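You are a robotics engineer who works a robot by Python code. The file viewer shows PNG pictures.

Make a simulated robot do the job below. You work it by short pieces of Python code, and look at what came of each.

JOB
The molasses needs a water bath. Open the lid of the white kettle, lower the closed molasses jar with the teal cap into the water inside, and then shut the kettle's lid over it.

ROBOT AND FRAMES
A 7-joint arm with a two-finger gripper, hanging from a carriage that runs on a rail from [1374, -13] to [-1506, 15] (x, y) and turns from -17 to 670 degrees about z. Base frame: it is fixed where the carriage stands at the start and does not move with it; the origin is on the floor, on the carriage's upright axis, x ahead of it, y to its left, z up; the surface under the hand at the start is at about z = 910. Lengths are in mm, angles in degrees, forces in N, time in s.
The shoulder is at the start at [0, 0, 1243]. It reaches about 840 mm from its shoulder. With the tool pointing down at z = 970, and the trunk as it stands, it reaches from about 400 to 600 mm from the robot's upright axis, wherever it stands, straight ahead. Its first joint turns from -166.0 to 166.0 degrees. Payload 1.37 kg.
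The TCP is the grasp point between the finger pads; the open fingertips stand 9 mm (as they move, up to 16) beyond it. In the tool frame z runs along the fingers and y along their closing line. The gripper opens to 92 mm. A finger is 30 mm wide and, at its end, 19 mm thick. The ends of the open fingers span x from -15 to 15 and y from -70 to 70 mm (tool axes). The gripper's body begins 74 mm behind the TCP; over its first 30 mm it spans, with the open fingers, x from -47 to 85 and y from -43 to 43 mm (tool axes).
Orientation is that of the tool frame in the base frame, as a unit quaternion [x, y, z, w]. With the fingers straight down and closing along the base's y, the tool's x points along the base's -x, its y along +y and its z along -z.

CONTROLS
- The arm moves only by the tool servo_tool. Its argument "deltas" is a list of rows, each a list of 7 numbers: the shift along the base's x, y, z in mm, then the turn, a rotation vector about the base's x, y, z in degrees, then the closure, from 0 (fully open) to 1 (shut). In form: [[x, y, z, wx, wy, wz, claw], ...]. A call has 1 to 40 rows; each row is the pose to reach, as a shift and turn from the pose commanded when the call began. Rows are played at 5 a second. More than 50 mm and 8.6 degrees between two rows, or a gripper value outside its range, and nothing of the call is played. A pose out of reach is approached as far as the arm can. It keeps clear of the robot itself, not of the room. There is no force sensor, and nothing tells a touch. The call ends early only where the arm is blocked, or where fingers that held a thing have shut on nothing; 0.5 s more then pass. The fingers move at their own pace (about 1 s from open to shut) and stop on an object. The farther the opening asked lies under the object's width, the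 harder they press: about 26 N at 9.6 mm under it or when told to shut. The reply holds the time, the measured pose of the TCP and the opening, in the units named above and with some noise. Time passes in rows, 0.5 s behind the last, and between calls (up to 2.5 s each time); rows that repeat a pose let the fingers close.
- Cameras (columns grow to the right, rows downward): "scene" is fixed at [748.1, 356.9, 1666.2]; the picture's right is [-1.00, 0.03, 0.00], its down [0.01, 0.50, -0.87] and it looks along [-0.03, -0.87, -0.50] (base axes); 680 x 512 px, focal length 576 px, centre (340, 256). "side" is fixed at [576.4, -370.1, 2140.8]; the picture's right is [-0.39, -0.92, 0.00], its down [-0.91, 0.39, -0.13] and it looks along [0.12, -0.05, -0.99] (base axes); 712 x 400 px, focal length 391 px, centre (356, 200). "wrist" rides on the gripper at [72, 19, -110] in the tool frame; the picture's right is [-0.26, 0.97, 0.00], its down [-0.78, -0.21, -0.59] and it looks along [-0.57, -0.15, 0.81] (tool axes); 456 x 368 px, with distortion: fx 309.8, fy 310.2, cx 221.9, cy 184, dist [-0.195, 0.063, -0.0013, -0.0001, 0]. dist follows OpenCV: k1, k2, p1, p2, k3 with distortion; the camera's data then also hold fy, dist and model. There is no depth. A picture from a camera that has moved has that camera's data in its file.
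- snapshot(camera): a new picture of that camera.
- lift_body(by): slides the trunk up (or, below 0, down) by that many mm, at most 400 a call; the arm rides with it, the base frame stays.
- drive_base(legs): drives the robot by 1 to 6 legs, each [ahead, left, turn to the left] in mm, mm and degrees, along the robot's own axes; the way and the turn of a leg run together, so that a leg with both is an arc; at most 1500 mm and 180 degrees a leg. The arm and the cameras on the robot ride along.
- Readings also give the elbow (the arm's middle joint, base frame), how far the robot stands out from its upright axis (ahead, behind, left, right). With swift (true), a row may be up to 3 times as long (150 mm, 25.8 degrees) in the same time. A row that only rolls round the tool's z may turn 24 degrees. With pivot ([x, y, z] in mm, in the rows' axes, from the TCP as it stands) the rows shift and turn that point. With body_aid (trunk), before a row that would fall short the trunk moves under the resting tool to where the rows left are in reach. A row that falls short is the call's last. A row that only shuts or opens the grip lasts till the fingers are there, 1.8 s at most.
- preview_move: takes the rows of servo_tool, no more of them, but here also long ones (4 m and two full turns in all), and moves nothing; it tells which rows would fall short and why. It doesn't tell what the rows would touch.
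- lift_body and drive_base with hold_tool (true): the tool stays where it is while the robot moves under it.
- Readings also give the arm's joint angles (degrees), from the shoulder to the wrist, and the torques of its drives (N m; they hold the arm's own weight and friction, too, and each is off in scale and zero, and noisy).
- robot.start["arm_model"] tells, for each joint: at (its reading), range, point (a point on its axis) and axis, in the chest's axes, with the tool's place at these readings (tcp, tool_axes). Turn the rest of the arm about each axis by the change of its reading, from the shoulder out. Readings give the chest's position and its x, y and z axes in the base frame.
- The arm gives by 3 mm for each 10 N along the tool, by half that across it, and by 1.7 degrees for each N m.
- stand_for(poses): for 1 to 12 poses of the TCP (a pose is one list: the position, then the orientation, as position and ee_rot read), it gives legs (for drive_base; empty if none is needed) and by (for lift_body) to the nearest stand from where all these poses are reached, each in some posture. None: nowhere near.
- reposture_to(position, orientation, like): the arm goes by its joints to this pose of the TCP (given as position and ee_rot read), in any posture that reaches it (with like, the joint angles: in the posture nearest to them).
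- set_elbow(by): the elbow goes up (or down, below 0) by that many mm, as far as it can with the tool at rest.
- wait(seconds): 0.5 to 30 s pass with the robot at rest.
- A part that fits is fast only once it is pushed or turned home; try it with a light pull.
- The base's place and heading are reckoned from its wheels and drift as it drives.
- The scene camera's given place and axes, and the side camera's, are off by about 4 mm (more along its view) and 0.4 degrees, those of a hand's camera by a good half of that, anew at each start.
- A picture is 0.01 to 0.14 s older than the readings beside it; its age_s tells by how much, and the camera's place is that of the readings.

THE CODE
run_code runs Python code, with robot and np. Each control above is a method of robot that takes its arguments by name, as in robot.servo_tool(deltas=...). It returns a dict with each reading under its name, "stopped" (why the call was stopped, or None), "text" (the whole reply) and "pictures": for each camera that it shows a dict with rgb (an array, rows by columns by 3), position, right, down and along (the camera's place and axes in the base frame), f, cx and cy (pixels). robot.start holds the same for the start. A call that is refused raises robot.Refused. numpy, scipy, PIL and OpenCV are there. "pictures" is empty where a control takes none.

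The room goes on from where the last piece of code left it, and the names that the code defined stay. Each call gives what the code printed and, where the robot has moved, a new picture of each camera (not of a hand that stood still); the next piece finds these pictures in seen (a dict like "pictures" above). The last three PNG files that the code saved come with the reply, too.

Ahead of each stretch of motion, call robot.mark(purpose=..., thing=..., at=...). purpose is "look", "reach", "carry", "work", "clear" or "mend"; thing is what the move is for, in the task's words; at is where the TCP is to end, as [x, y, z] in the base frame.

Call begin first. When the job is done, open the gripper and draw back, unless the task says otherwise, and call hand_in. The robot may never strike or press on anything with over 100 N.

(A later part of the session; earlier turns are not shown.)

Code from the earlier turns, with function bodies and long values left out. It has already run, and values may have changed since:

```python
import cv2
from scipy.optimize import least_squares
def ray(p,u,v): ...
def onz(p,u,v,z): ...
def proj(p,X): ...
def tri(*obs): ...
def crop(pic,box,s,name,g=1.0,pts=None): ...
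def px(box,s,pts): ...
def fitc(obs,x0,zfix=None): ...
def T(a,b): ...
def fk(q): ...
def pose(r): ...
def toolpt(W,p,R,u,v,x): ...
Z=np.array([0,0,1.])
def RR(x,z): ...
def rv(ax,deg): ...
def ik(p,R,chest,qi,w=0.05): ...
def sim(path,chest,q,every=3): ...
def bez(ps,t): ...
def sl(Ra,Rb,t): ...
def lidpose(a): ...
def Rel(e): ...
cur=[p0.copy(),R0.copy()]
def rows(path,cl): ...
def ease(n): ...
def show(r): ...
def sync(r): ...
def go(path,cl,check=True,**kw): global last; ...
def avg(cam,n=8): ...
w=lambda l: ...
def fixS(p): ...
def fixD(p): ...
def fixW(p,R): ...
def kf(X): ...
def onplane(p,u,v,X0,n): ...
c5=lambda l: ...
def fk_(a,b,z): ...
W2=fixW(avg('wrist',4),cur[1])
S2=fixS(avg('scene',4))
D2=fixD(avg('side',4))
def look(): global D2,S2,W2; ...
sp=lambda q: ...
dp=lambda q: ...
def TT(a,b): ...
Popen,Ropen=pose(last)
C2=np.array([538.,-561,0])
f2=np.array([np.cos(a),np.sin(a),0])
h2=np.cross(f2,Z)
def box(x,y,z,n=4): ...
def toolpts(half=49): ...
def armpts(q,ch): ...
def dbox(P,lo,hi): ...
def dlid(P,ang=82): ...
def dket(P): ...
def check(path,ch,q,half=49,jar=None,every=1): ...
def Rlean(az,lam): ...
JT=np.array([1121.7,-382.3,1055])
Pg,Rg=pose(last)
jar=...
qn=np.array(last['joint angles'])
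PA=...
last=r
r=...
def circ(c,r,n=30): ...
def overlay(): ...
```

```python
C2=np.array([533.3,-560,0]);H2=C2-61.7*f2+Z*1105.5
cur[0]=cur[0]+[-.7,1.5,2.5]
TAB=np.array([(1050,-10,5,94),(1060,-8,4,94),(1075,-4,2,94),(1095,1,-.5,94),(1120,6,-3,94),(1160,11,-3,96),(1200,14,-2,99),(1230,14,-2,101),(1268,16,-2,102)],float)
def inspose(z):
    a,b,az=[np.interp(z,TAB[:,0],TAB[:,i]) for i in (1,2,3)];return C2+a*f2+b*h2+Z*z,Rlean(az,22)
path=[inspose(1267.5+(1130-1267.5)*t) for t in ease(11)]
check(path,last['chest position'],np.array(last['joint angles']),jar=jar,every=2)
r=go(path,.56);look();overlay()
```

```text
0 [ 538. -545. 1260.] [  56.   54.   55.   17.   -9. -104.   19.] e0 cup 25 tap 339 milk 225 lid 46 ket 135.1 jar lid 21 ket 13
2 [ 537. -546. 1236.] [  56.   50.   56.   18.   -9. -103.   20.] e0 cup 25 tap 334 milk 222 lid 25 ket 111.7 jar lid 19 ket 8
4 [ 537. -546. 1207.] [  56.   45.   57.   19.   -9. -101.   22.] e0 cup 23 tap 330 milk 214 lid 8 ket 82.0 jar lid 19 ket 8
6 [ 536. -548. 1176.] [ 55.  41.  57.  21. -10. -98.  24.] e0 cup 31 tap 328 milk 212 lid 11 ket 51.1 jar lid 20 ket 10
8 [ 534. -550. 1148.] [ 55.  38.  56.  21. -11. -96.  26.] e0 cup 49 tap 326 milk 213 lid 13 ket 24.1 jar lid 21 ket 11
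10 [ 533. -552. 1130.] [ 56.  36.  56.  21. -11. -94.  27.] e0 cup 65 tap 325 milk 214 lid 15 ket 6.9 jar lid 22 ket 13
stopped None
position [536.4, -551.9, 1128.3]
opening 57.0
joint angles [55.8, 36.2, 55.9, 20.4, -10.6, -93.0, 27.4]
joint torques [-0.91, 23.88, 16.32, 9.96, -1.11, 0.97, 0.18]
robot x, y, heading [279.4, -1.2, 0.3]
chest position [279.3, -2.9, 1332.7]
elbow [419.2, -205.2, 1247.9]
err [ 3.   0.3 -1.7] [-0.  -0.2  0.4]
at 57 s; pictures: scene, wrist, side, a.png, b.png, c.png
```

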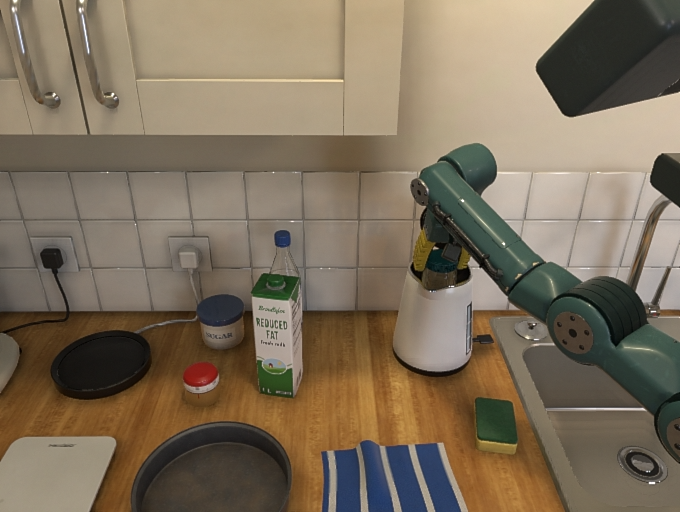

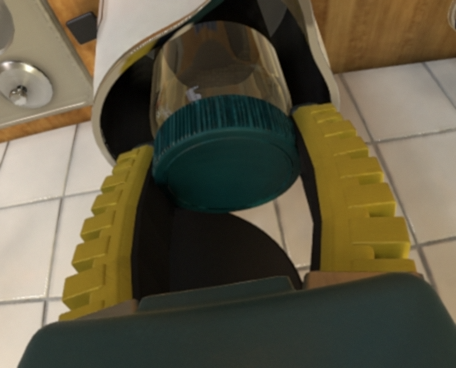

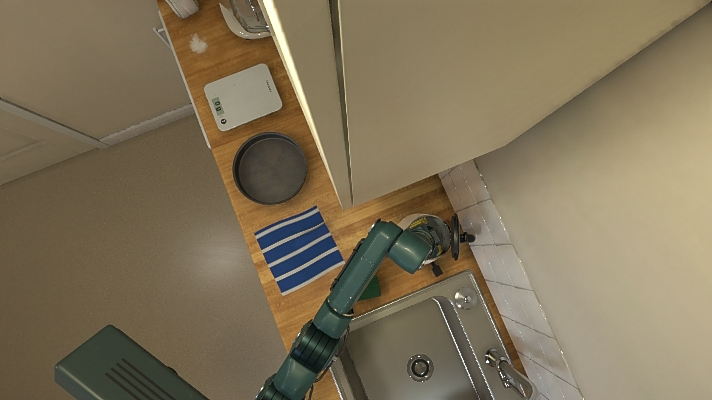

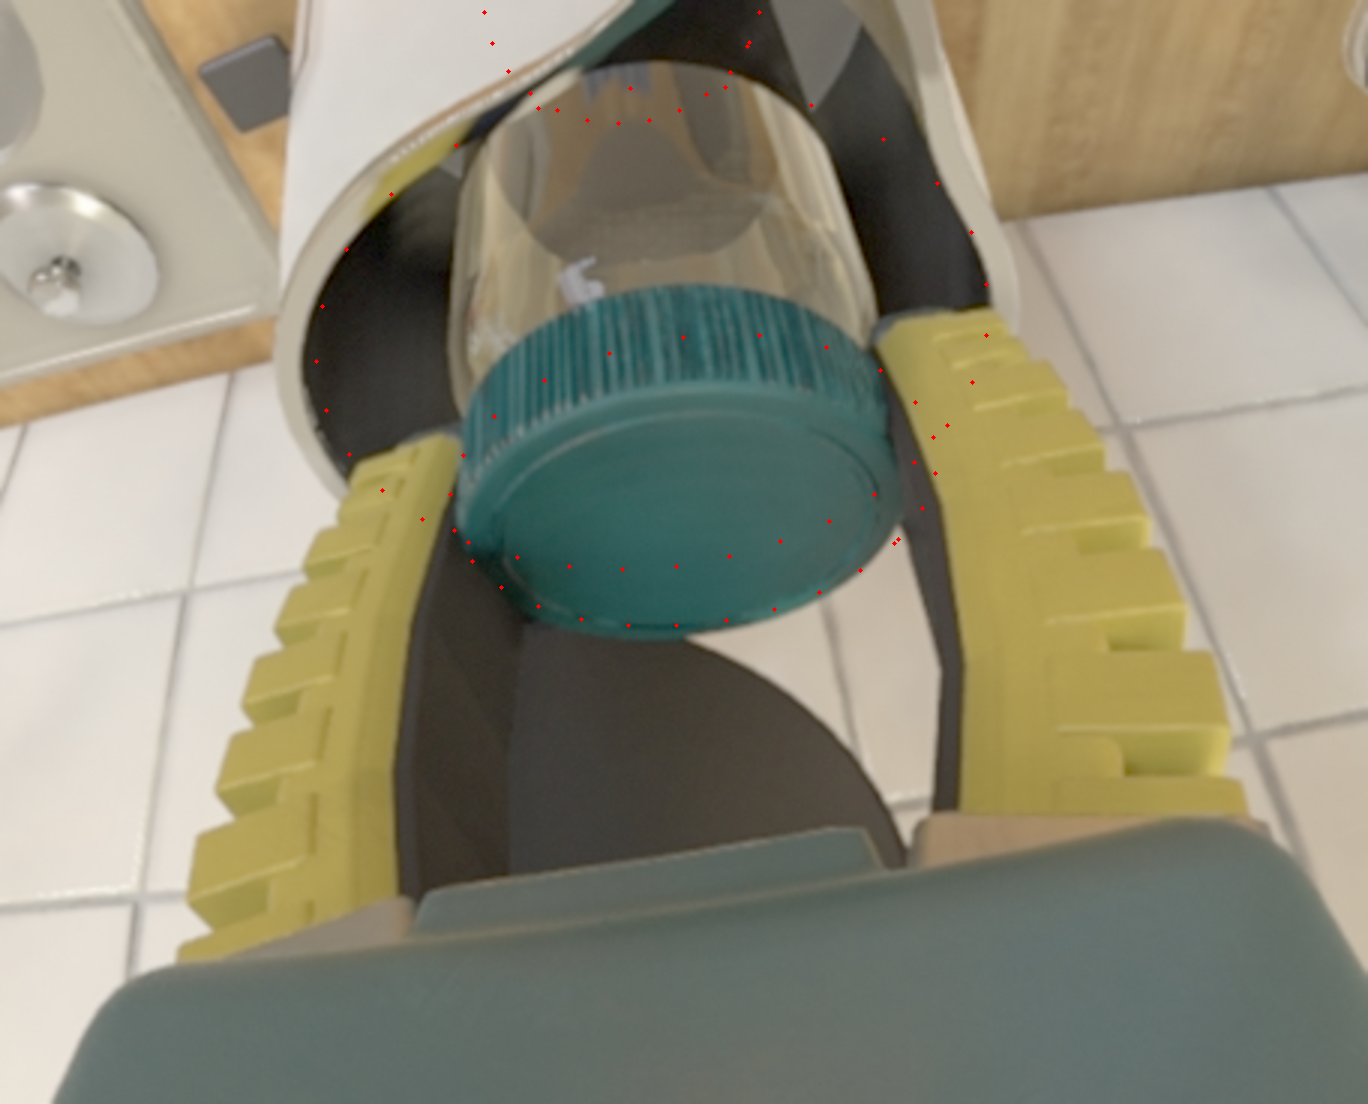

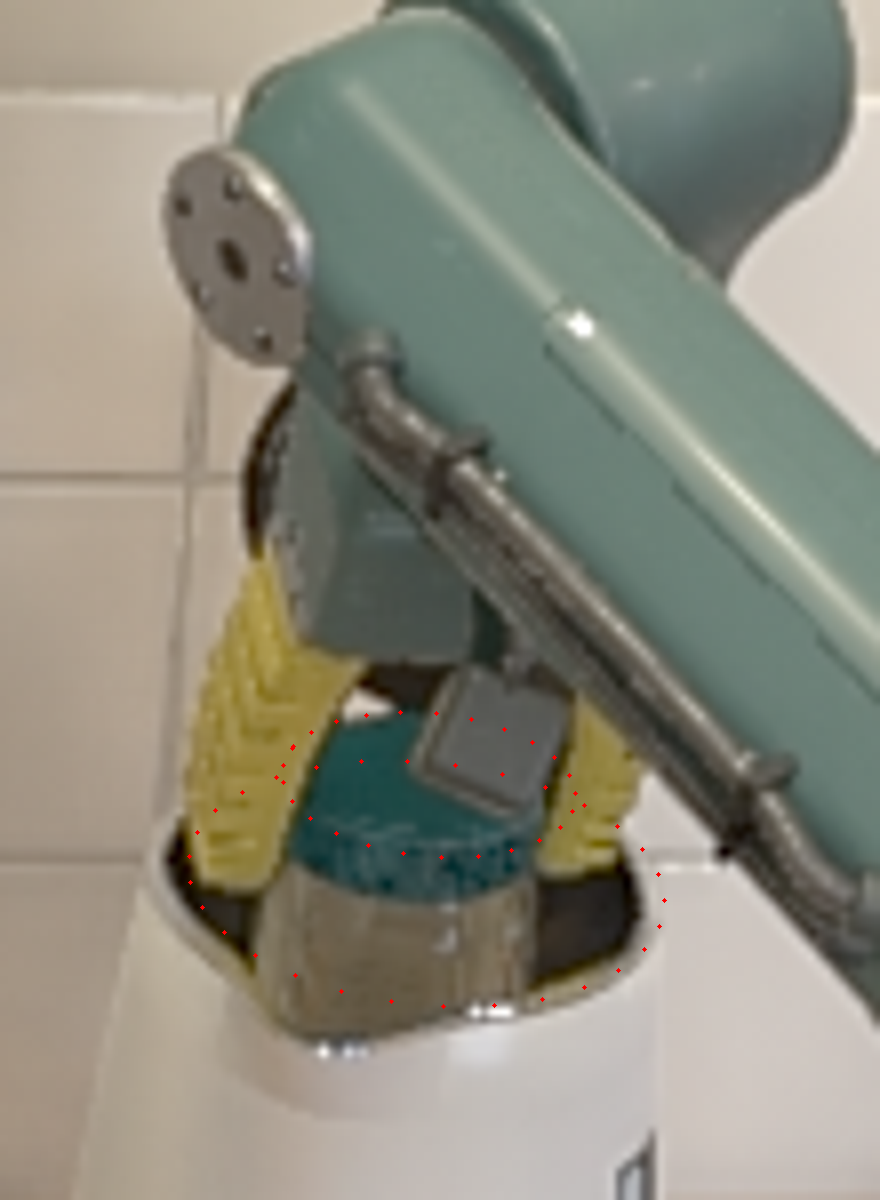

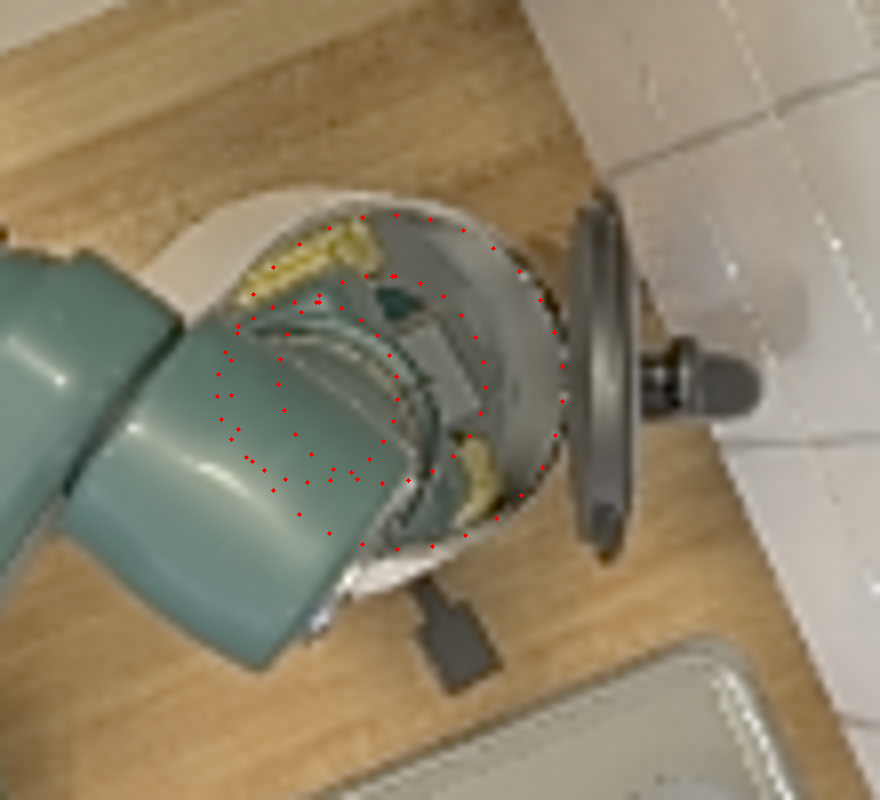

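```python
def fitr(p,pts,r,x0):
    g=lambda x:[np.linalg.norm(onz(p,u,v,x[2])[:2]-x[:2])-r for u,v in pts]
    s=least_squares(g,x0);return s.x,np.abs(s.fun).max()
capH=w([(457,517),(480,578),(545,620),(650,639),(760,622),(850,575),(900,500),(885,437),(815,393),(710,380),(600,398),(505,446)])
rimH=w([(392,195),(345,243),(313,305),(304,365),(315,425),(343,475),(965,225),(985,275),(989,305)])
a,e=fitr(W2,capH,30.6,[536,-552,1132]);b,e2=fitr(W2,rimH,55.3,[533,-560,1100]);print(a,e,b,e2,a-b)
for z in (1099,1101,1103):print(fitc([(W2,rimH)],[533,-560,z,55],z))
p,R=pose(last);print(W2['position']-(p+R@[72,15.5,-110]))
Wa=W2
```

```text
[ 534.8 -551.8 1133.9] 0.47772347048589126 [ 532.3 -558.9 1103.8] 0.2568271043497319 [ 2.5  7.1 30.1]
(array([ 531.8, -564.4, 1098.7,   57.9]), np.float64(0.26934821317189517))
(array([ 532. , -562.1, 1111.2,   56.8]), np.float64(0.2642645080065691))
(array([ 532.2, -559.9, 1103. ,   55.7]), np.float64(0.2591762210452515))
[ 0.3 -2.   1.6]
at 57 s; pictures: none, as the robot has not moved
```

```python
C2=np.array([533.9,-559,0]);H2=C2-61.7*f2+Z*1105.5
sync(last);cur[1]=inspose(1130)[1]
u=np.array([np.cos(np.radians(94)),np.sin(np.radians(94)),0]);Ri=Rlean(94,22)
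def ins2(z): return C2+u*np.interp(z,[1050,1072,1102,1120,1130],[-14,-8.5,1,6.5,7])+Z*z,Ri
r=go([ins2(1128+(1080-1128)*t) for t in ease(8)],.56);look()
def capshift(Wref):
    a=cv2.cvtColor(Wref['rgb'].astype(np.float32),cv2.COLOR_RGB2GRAY);b=cv2.cvtColor(W2['rgb'].astype(np.float32),cv2.COLOR_RGB2GRAY)
    return cv2.phaseCorrelate(a[85:215,160:295].astype(float),b[85:215,160:295].astype(float),cv2.createHanningWindow((135,130),cv2.CV_64F))
print(capshift(Wa))
def pics(): crop(W2,(0,0,456,368),2,'a.png',0.5);crop(S2,(370,180,560,390),5,'b.png',0.6);crop(D2,(380,200,490,300),8,'c.png',0.6)
pics()
```

```text
stopped None
position [535.1, -565.1, 1078.6]
opening 57.0
joint angles [56.7, 36.0, 50.3, 19.5, -10.5, -86.3, 28.3]
joint torques [-0.66, 24.02, 16.82, 10.06, -1.05, 0.98, 0.16]
robot x, y, heading [279.4, -1.2, 0.3]
chest position [279.3, -2.9, 1332.7]
elbow [416.4, -209.3, 1229.0]
err [ 0.8 -0.1 -1.4] [-0.1 -0.2  0.3]
((0.7350718553546329, 0.5727354428394449), 0.4956151917242121)
at 59 s; pictures: scene, wrist, side, a.png, b.png, c.png
```

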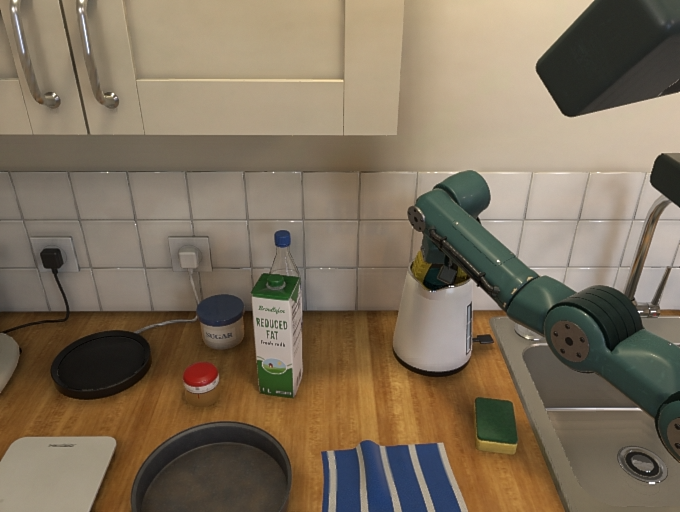

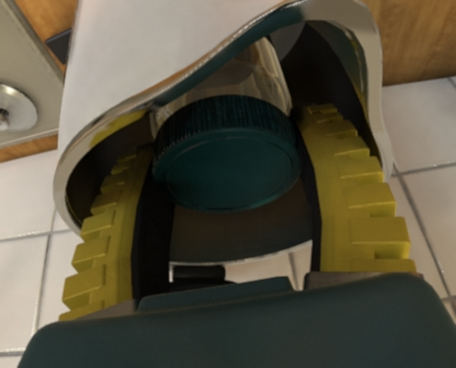

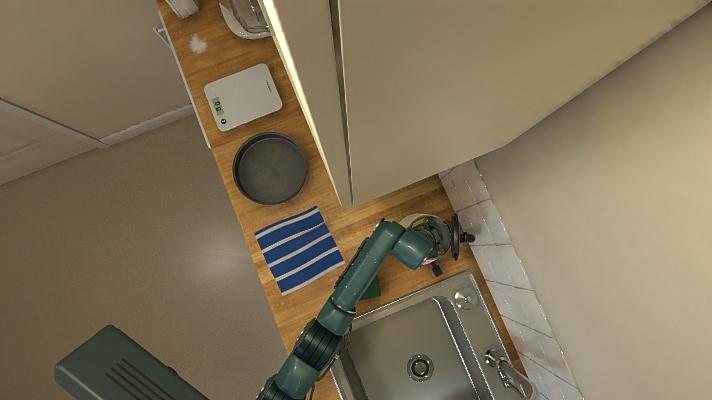

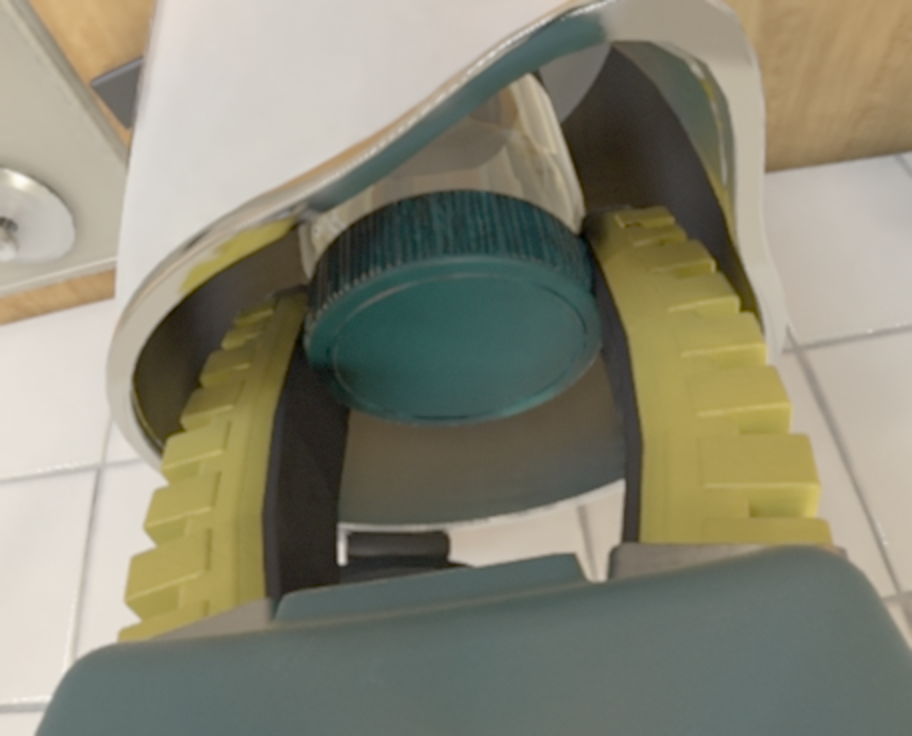

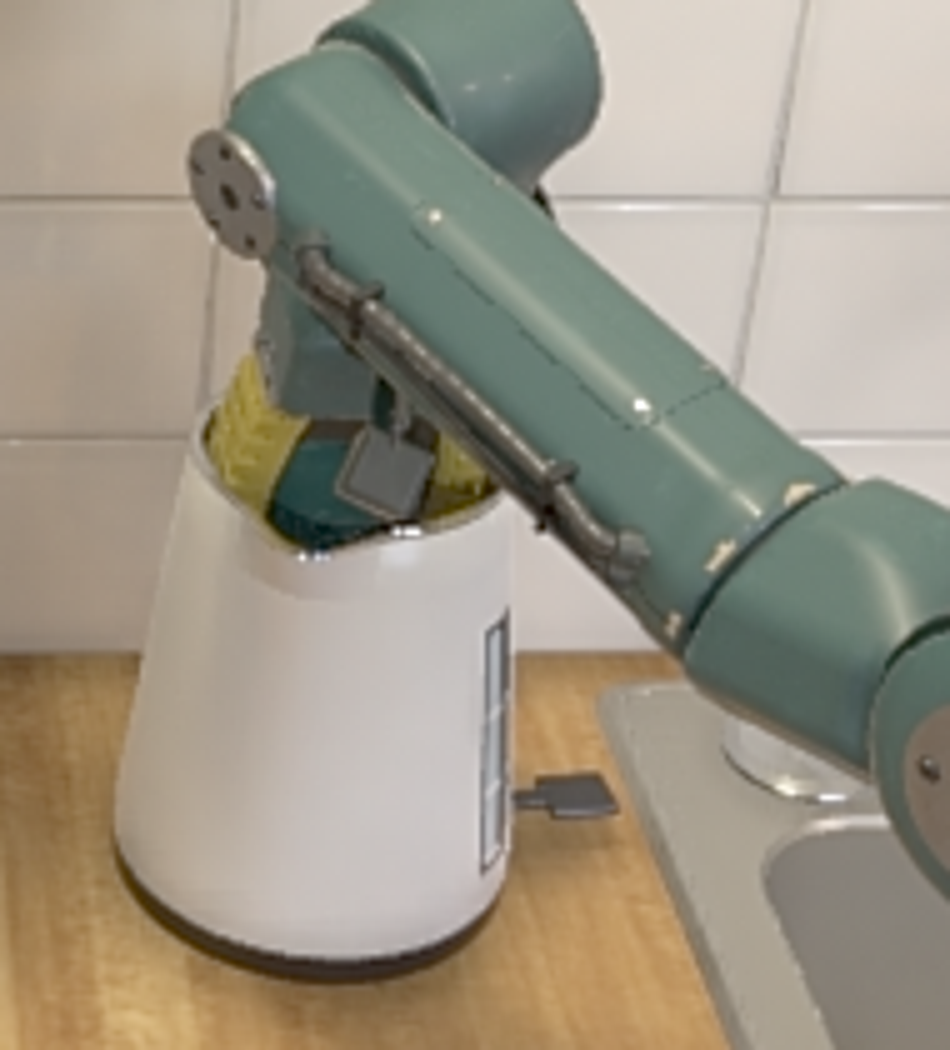

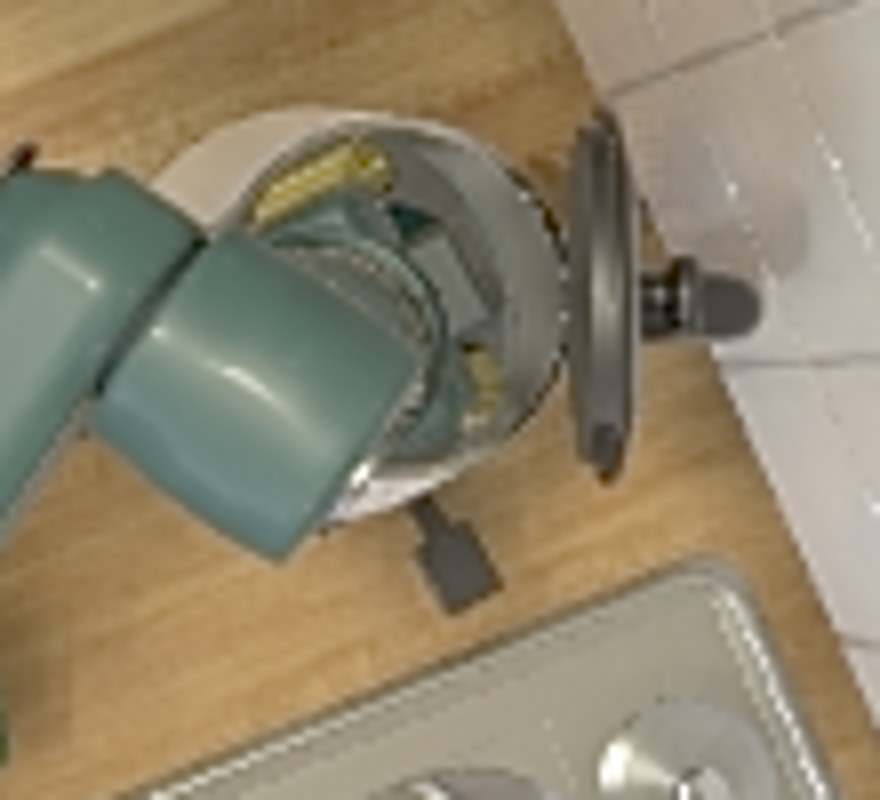

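```python
Wb=W2;t0=sum(last['joint torques'][1:4])
for z in (1075,1070,1065,1060):
    p_,R_=ins2(z);r=robot.servo_tool(deltas=rows([(p_+[-.7,0,0],R_)],.56));last=r;cur[0]=p_+[-.7,0,0]
    look();cs=capshift(Wb);tq=sum(r['joint torques'][1:4])
    print(z,r['stopped'],r['position'],r['opening'],r['joint torques'],round(tq-t0,1),cs)
    if r['stopped'] or tq<t0-4.5 or np.hypot(*cs[0])>2.5: break
pics()
```

```text
1075 None [534.3, -567.5, 1076.3] 57.0 [-1.08, 22.67, 16.52, 10.45, -1.0, 0.82, 0.09] -1.3 ((0.38319768071831106, 0.5267034217559257), 0.68221770061525)
1070 None [533.6, -567.9, 1069.8] 57.0 [-0.73, 23.37, 15.9, 9.79, -1.07, 0.94, 0.18] -1.8 ((0.20156816990576942, 0.6058045505114791), 0.508377394361397)
1065 None [534.0, -570.7, 1064.4] 57.0 [-0.56, 21.61, 14.92, 9.51, -0.97, 0.9, 0.24] -4.9 ((0.1497575283523389, 0.5047805307583246), 0.4460819160673092)
at 62 s; pictures: scene, wrist, side, a.png, b.png, c.png
```

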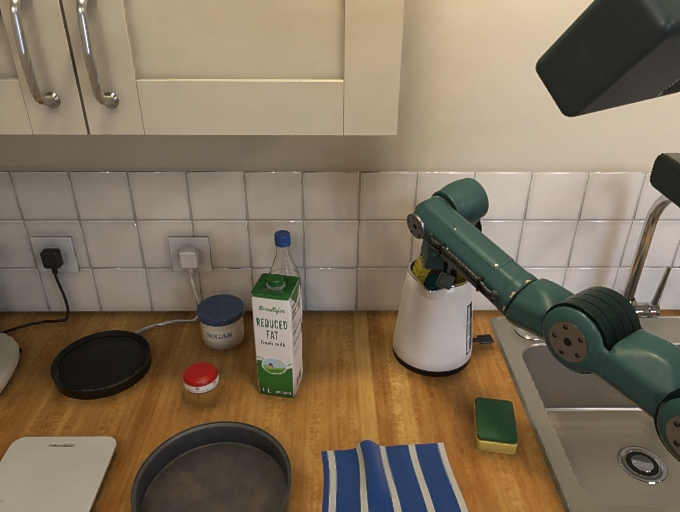

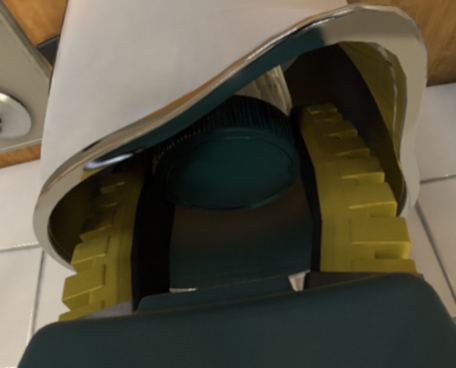

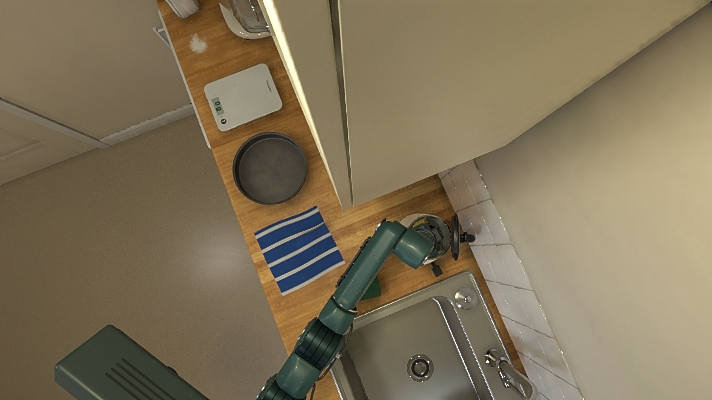

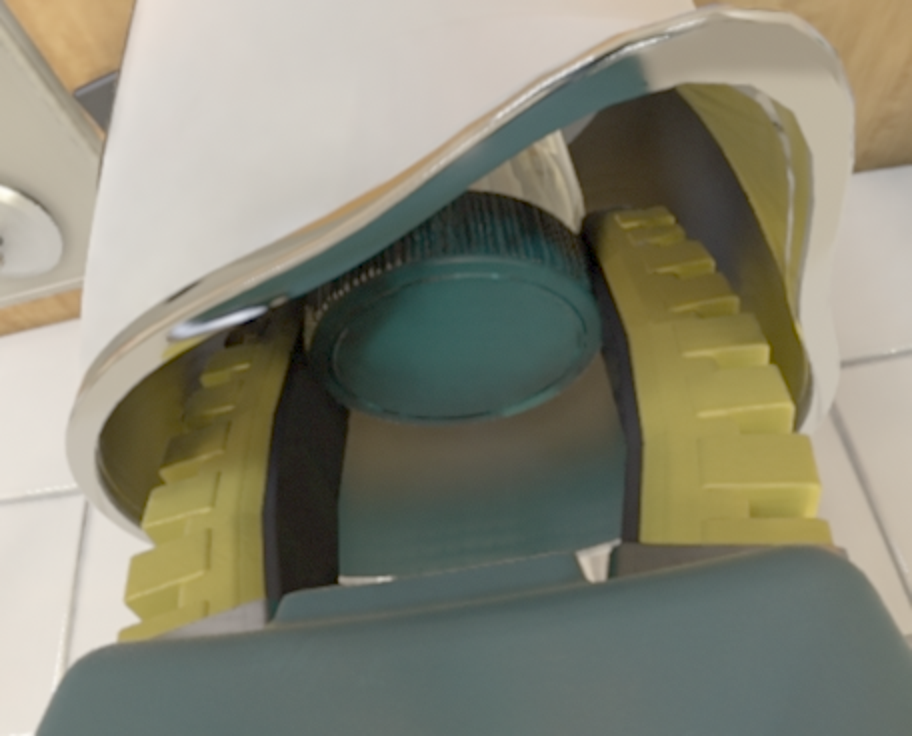

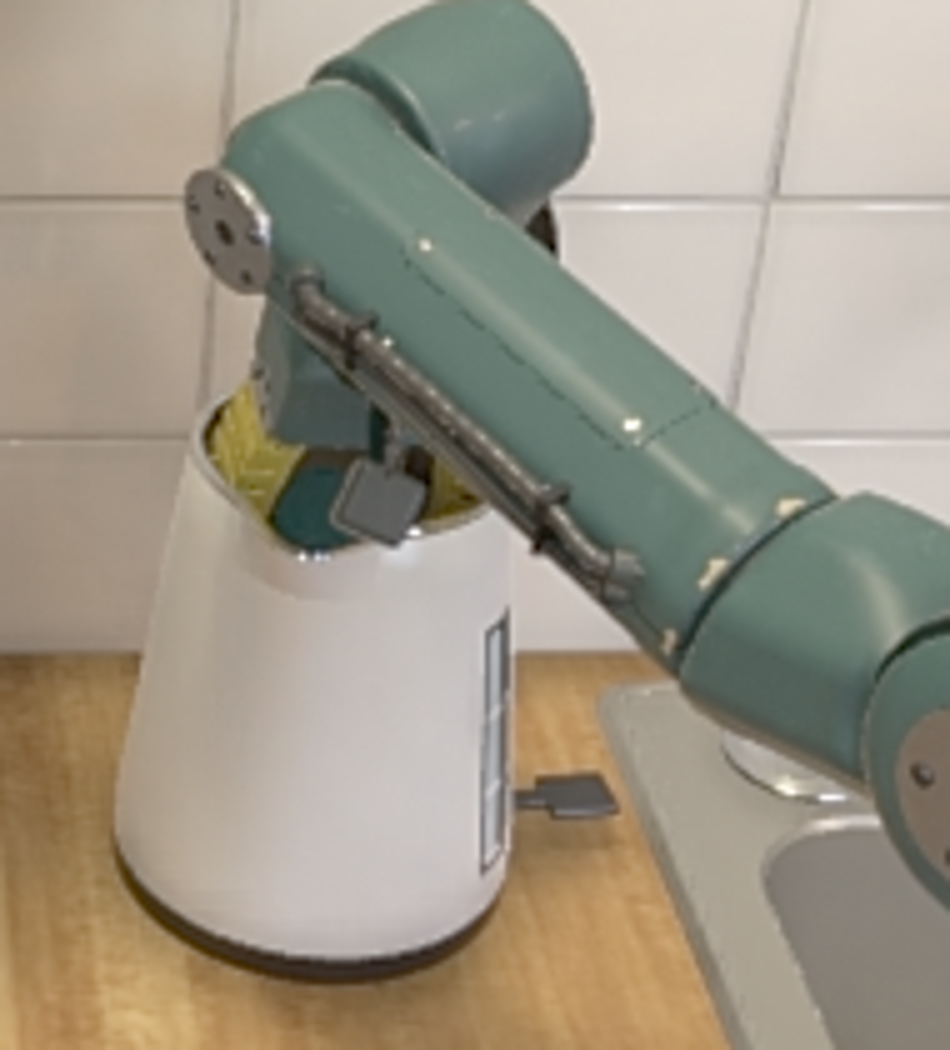

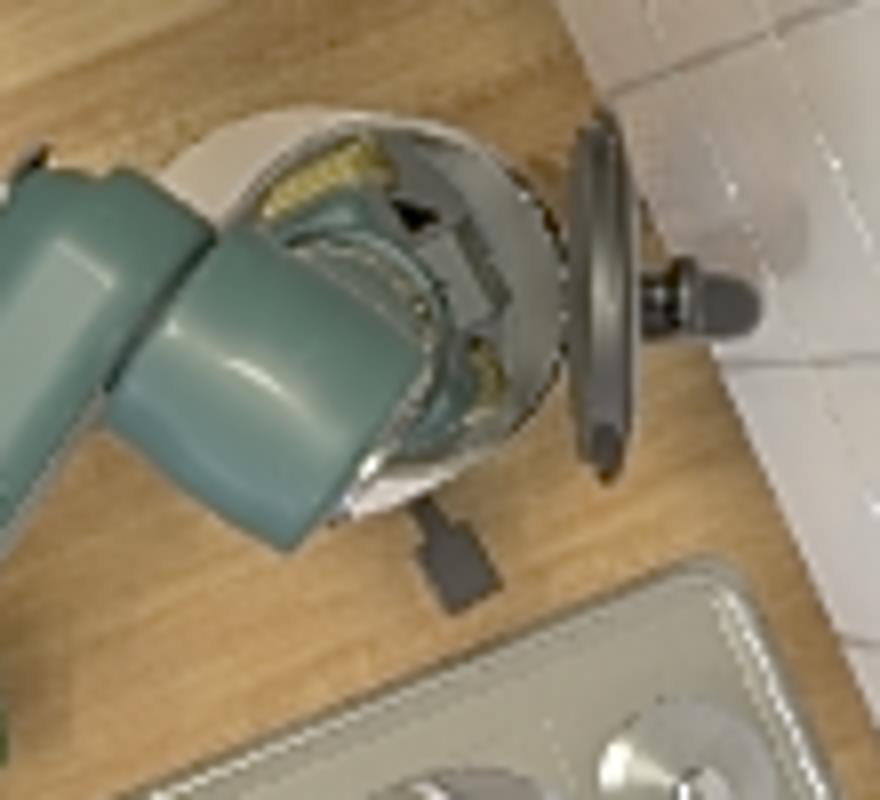

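```python
r=go([(cur[0]+[0,-.3,-3.5],Ri)],.56,check=False);look();print(capshift(Wb),sum(r['joint torques'][1:4])-t0);pics()
```

```text
stopped None
position [534.4, -571.1, 1064.2]
opening 57.0
joint angles [56.9, 36.9, 47.8, 18.8, -10.5, -84.0, 28.5]
joint torques [-0.84, 19.47, 12.91, 7.16, -0.64, 0.77, 0.25]
robot x, y, heading [279.4, -1.2, 0.3]
chest position [279.5, -3.2, 1332.9]
elbow [417.7, -214.8, 1226.8]
err [ 0.5 -1.6  2.7] [-0.  -0.2  0.2]
((0.29580883530218216, 1.0297338210533127), 0.4659184968398018) -11.36
at 62 s; pictures: scene, wrist, side, a.png, b.png, c.png
```

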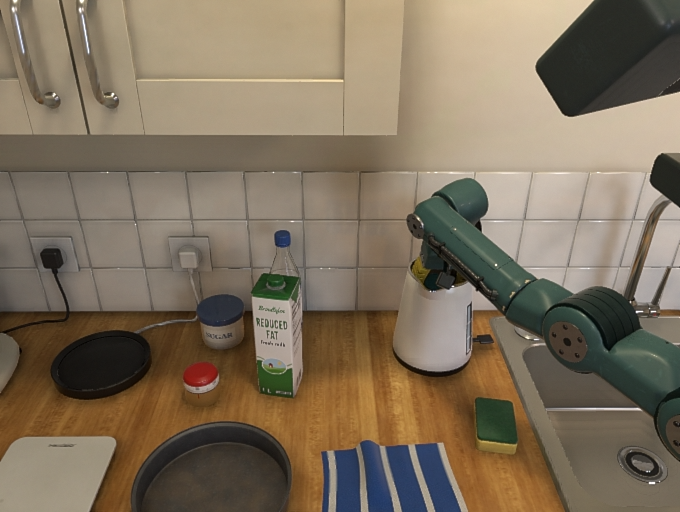

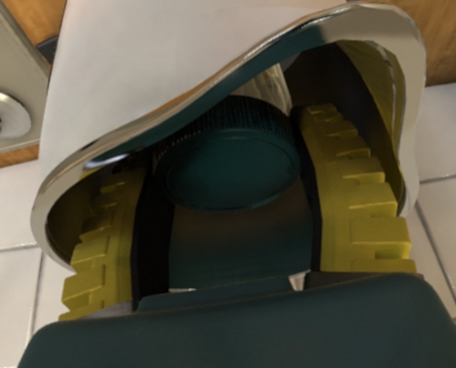

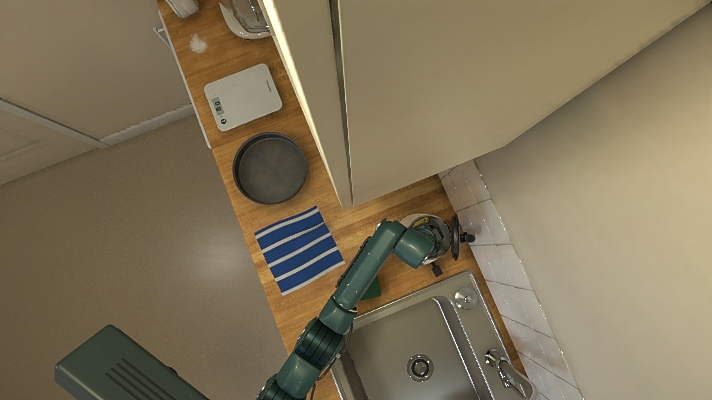

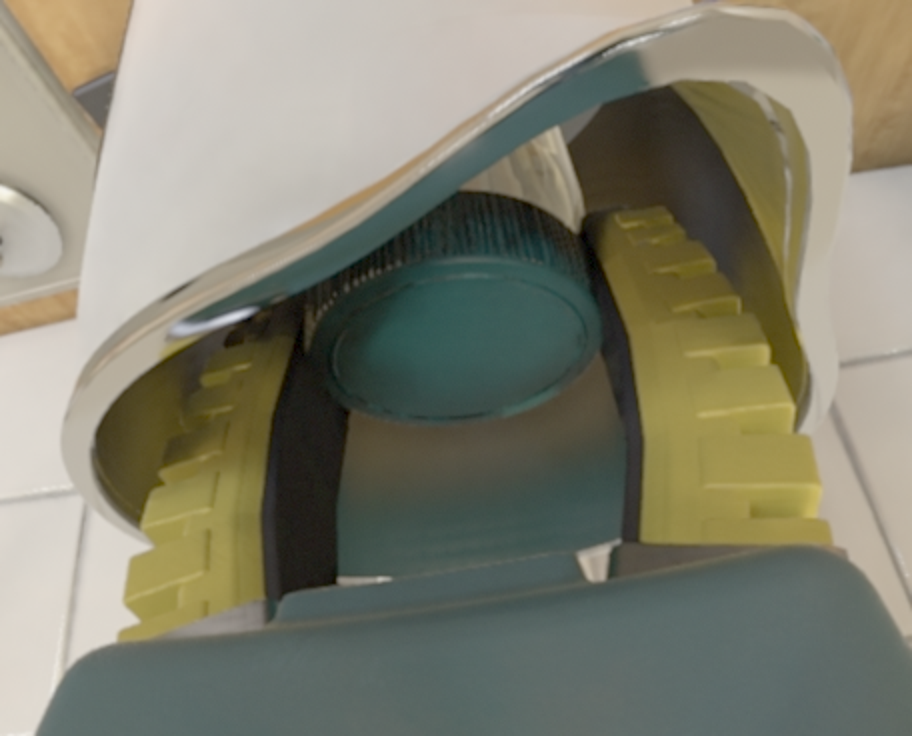

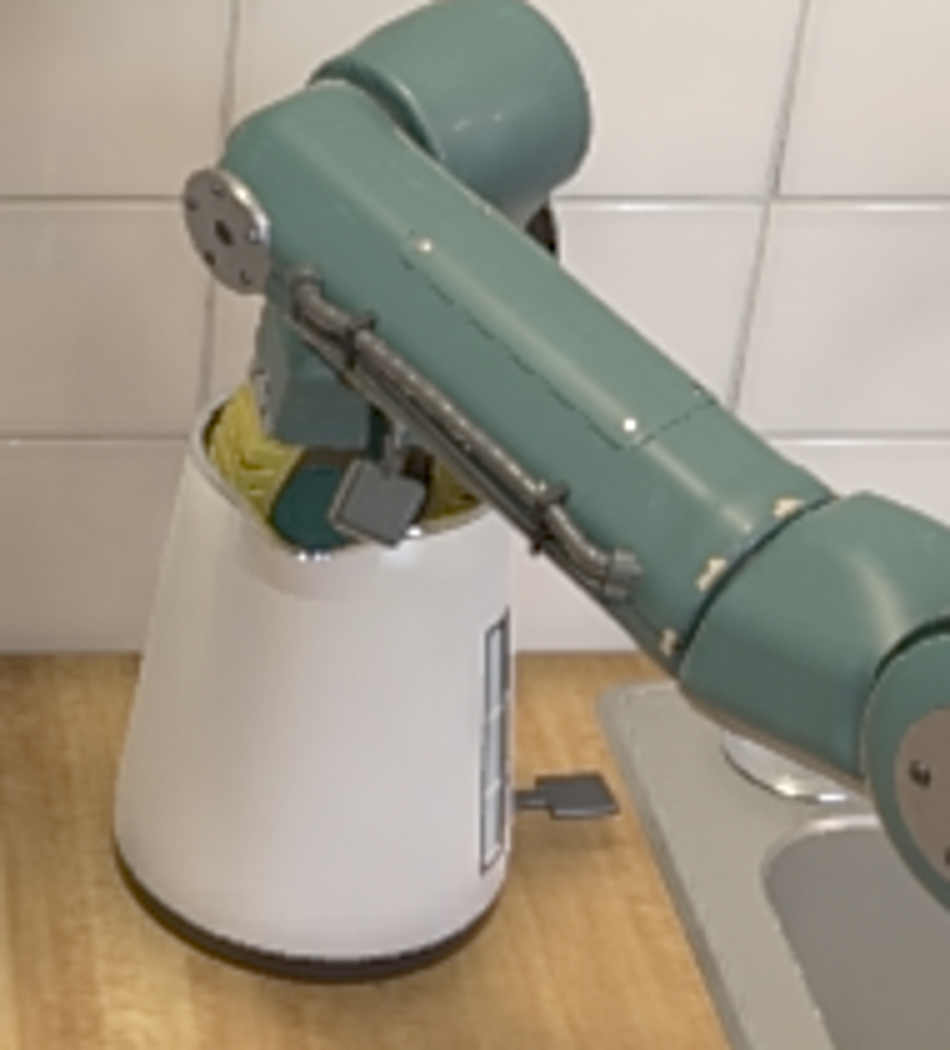

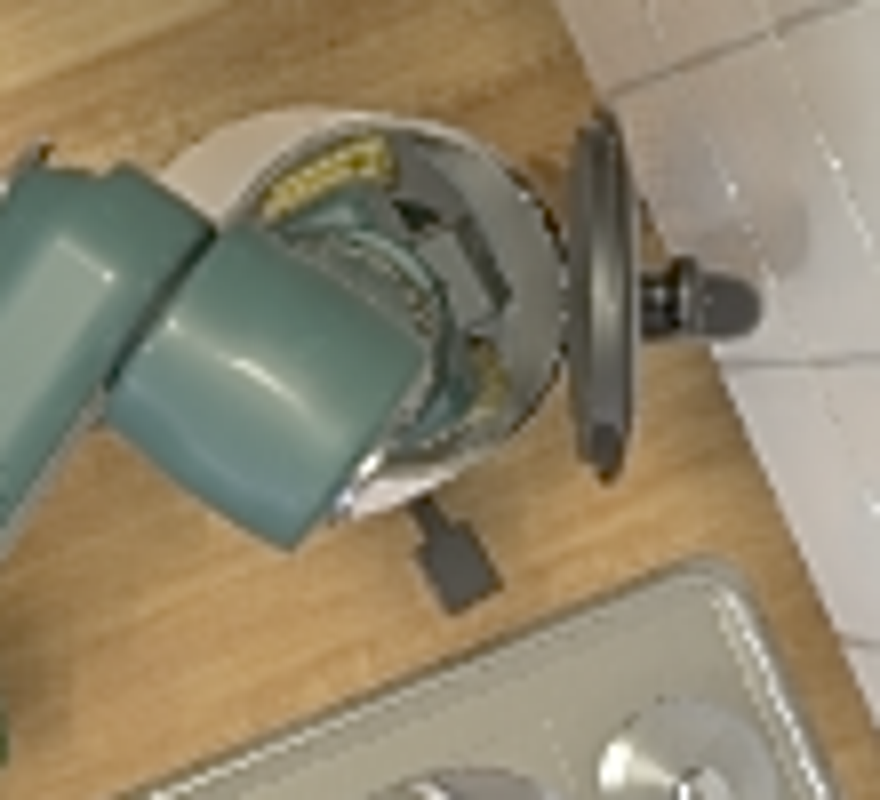

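```python
robot.mark(purpose='clear',thing='molasses jar with the teal cap',at=ins2(1135)[0].tolist())
off=np.array([-.9,0,0])
r=go([(ins2(1064)[0]+off,Ri)]*2,.30,check=False)
if r['opening']>62:
    zs=[1069,1075,1082,1089,1097,1108,1122,1136]
    r=go([(ins2(z)[0]+off+u*max(0,z-1122)*.4,Ri) for z in zs],[.3,.3,.3,.36,.42,.46,.5,.5])
look();pics()
```

```text
stopped None
position [532.1, -570.5, 1063.0]
opening 64.4
joint angles [57.0, 36.6, 47.8, 18.9, -10.6, -83.9, 28.5]
joint torques [-1.9, 20.57, 14.96, 9.05, -0.49, 0.91, 0.25]
robot x, y, heading [279.4, -1.2, 0.3]
chest position [279.2, -3.1, 1332.7]
elbow [416.9, -213.0, 1222.5]
err [-1.6 -1.  -1. ] [-0.1  0.1  0.2]
stopped None
position [532.7, -546.6, 1135.8]
opening 47.1
joint angles [55.5, 34.0, 57.7, 22.8, -11.2, -95.0, 28.0]
joint torques [-0.89, 20.61, 13.97, 8.48, -0.76, 0.57, 0.22]
robot x, y, heading [279.4, -1.2, 0.3]
chest position [279.4, -3.1, 1332.7]
elbow [418.6, -201.4, 1241.6]
err [ 0.6 -0.2 -0.2] [-0.3  0.  -0.1]
at 65 s; pictures: scene, wrist, side, a.png, b.png, c.png
```

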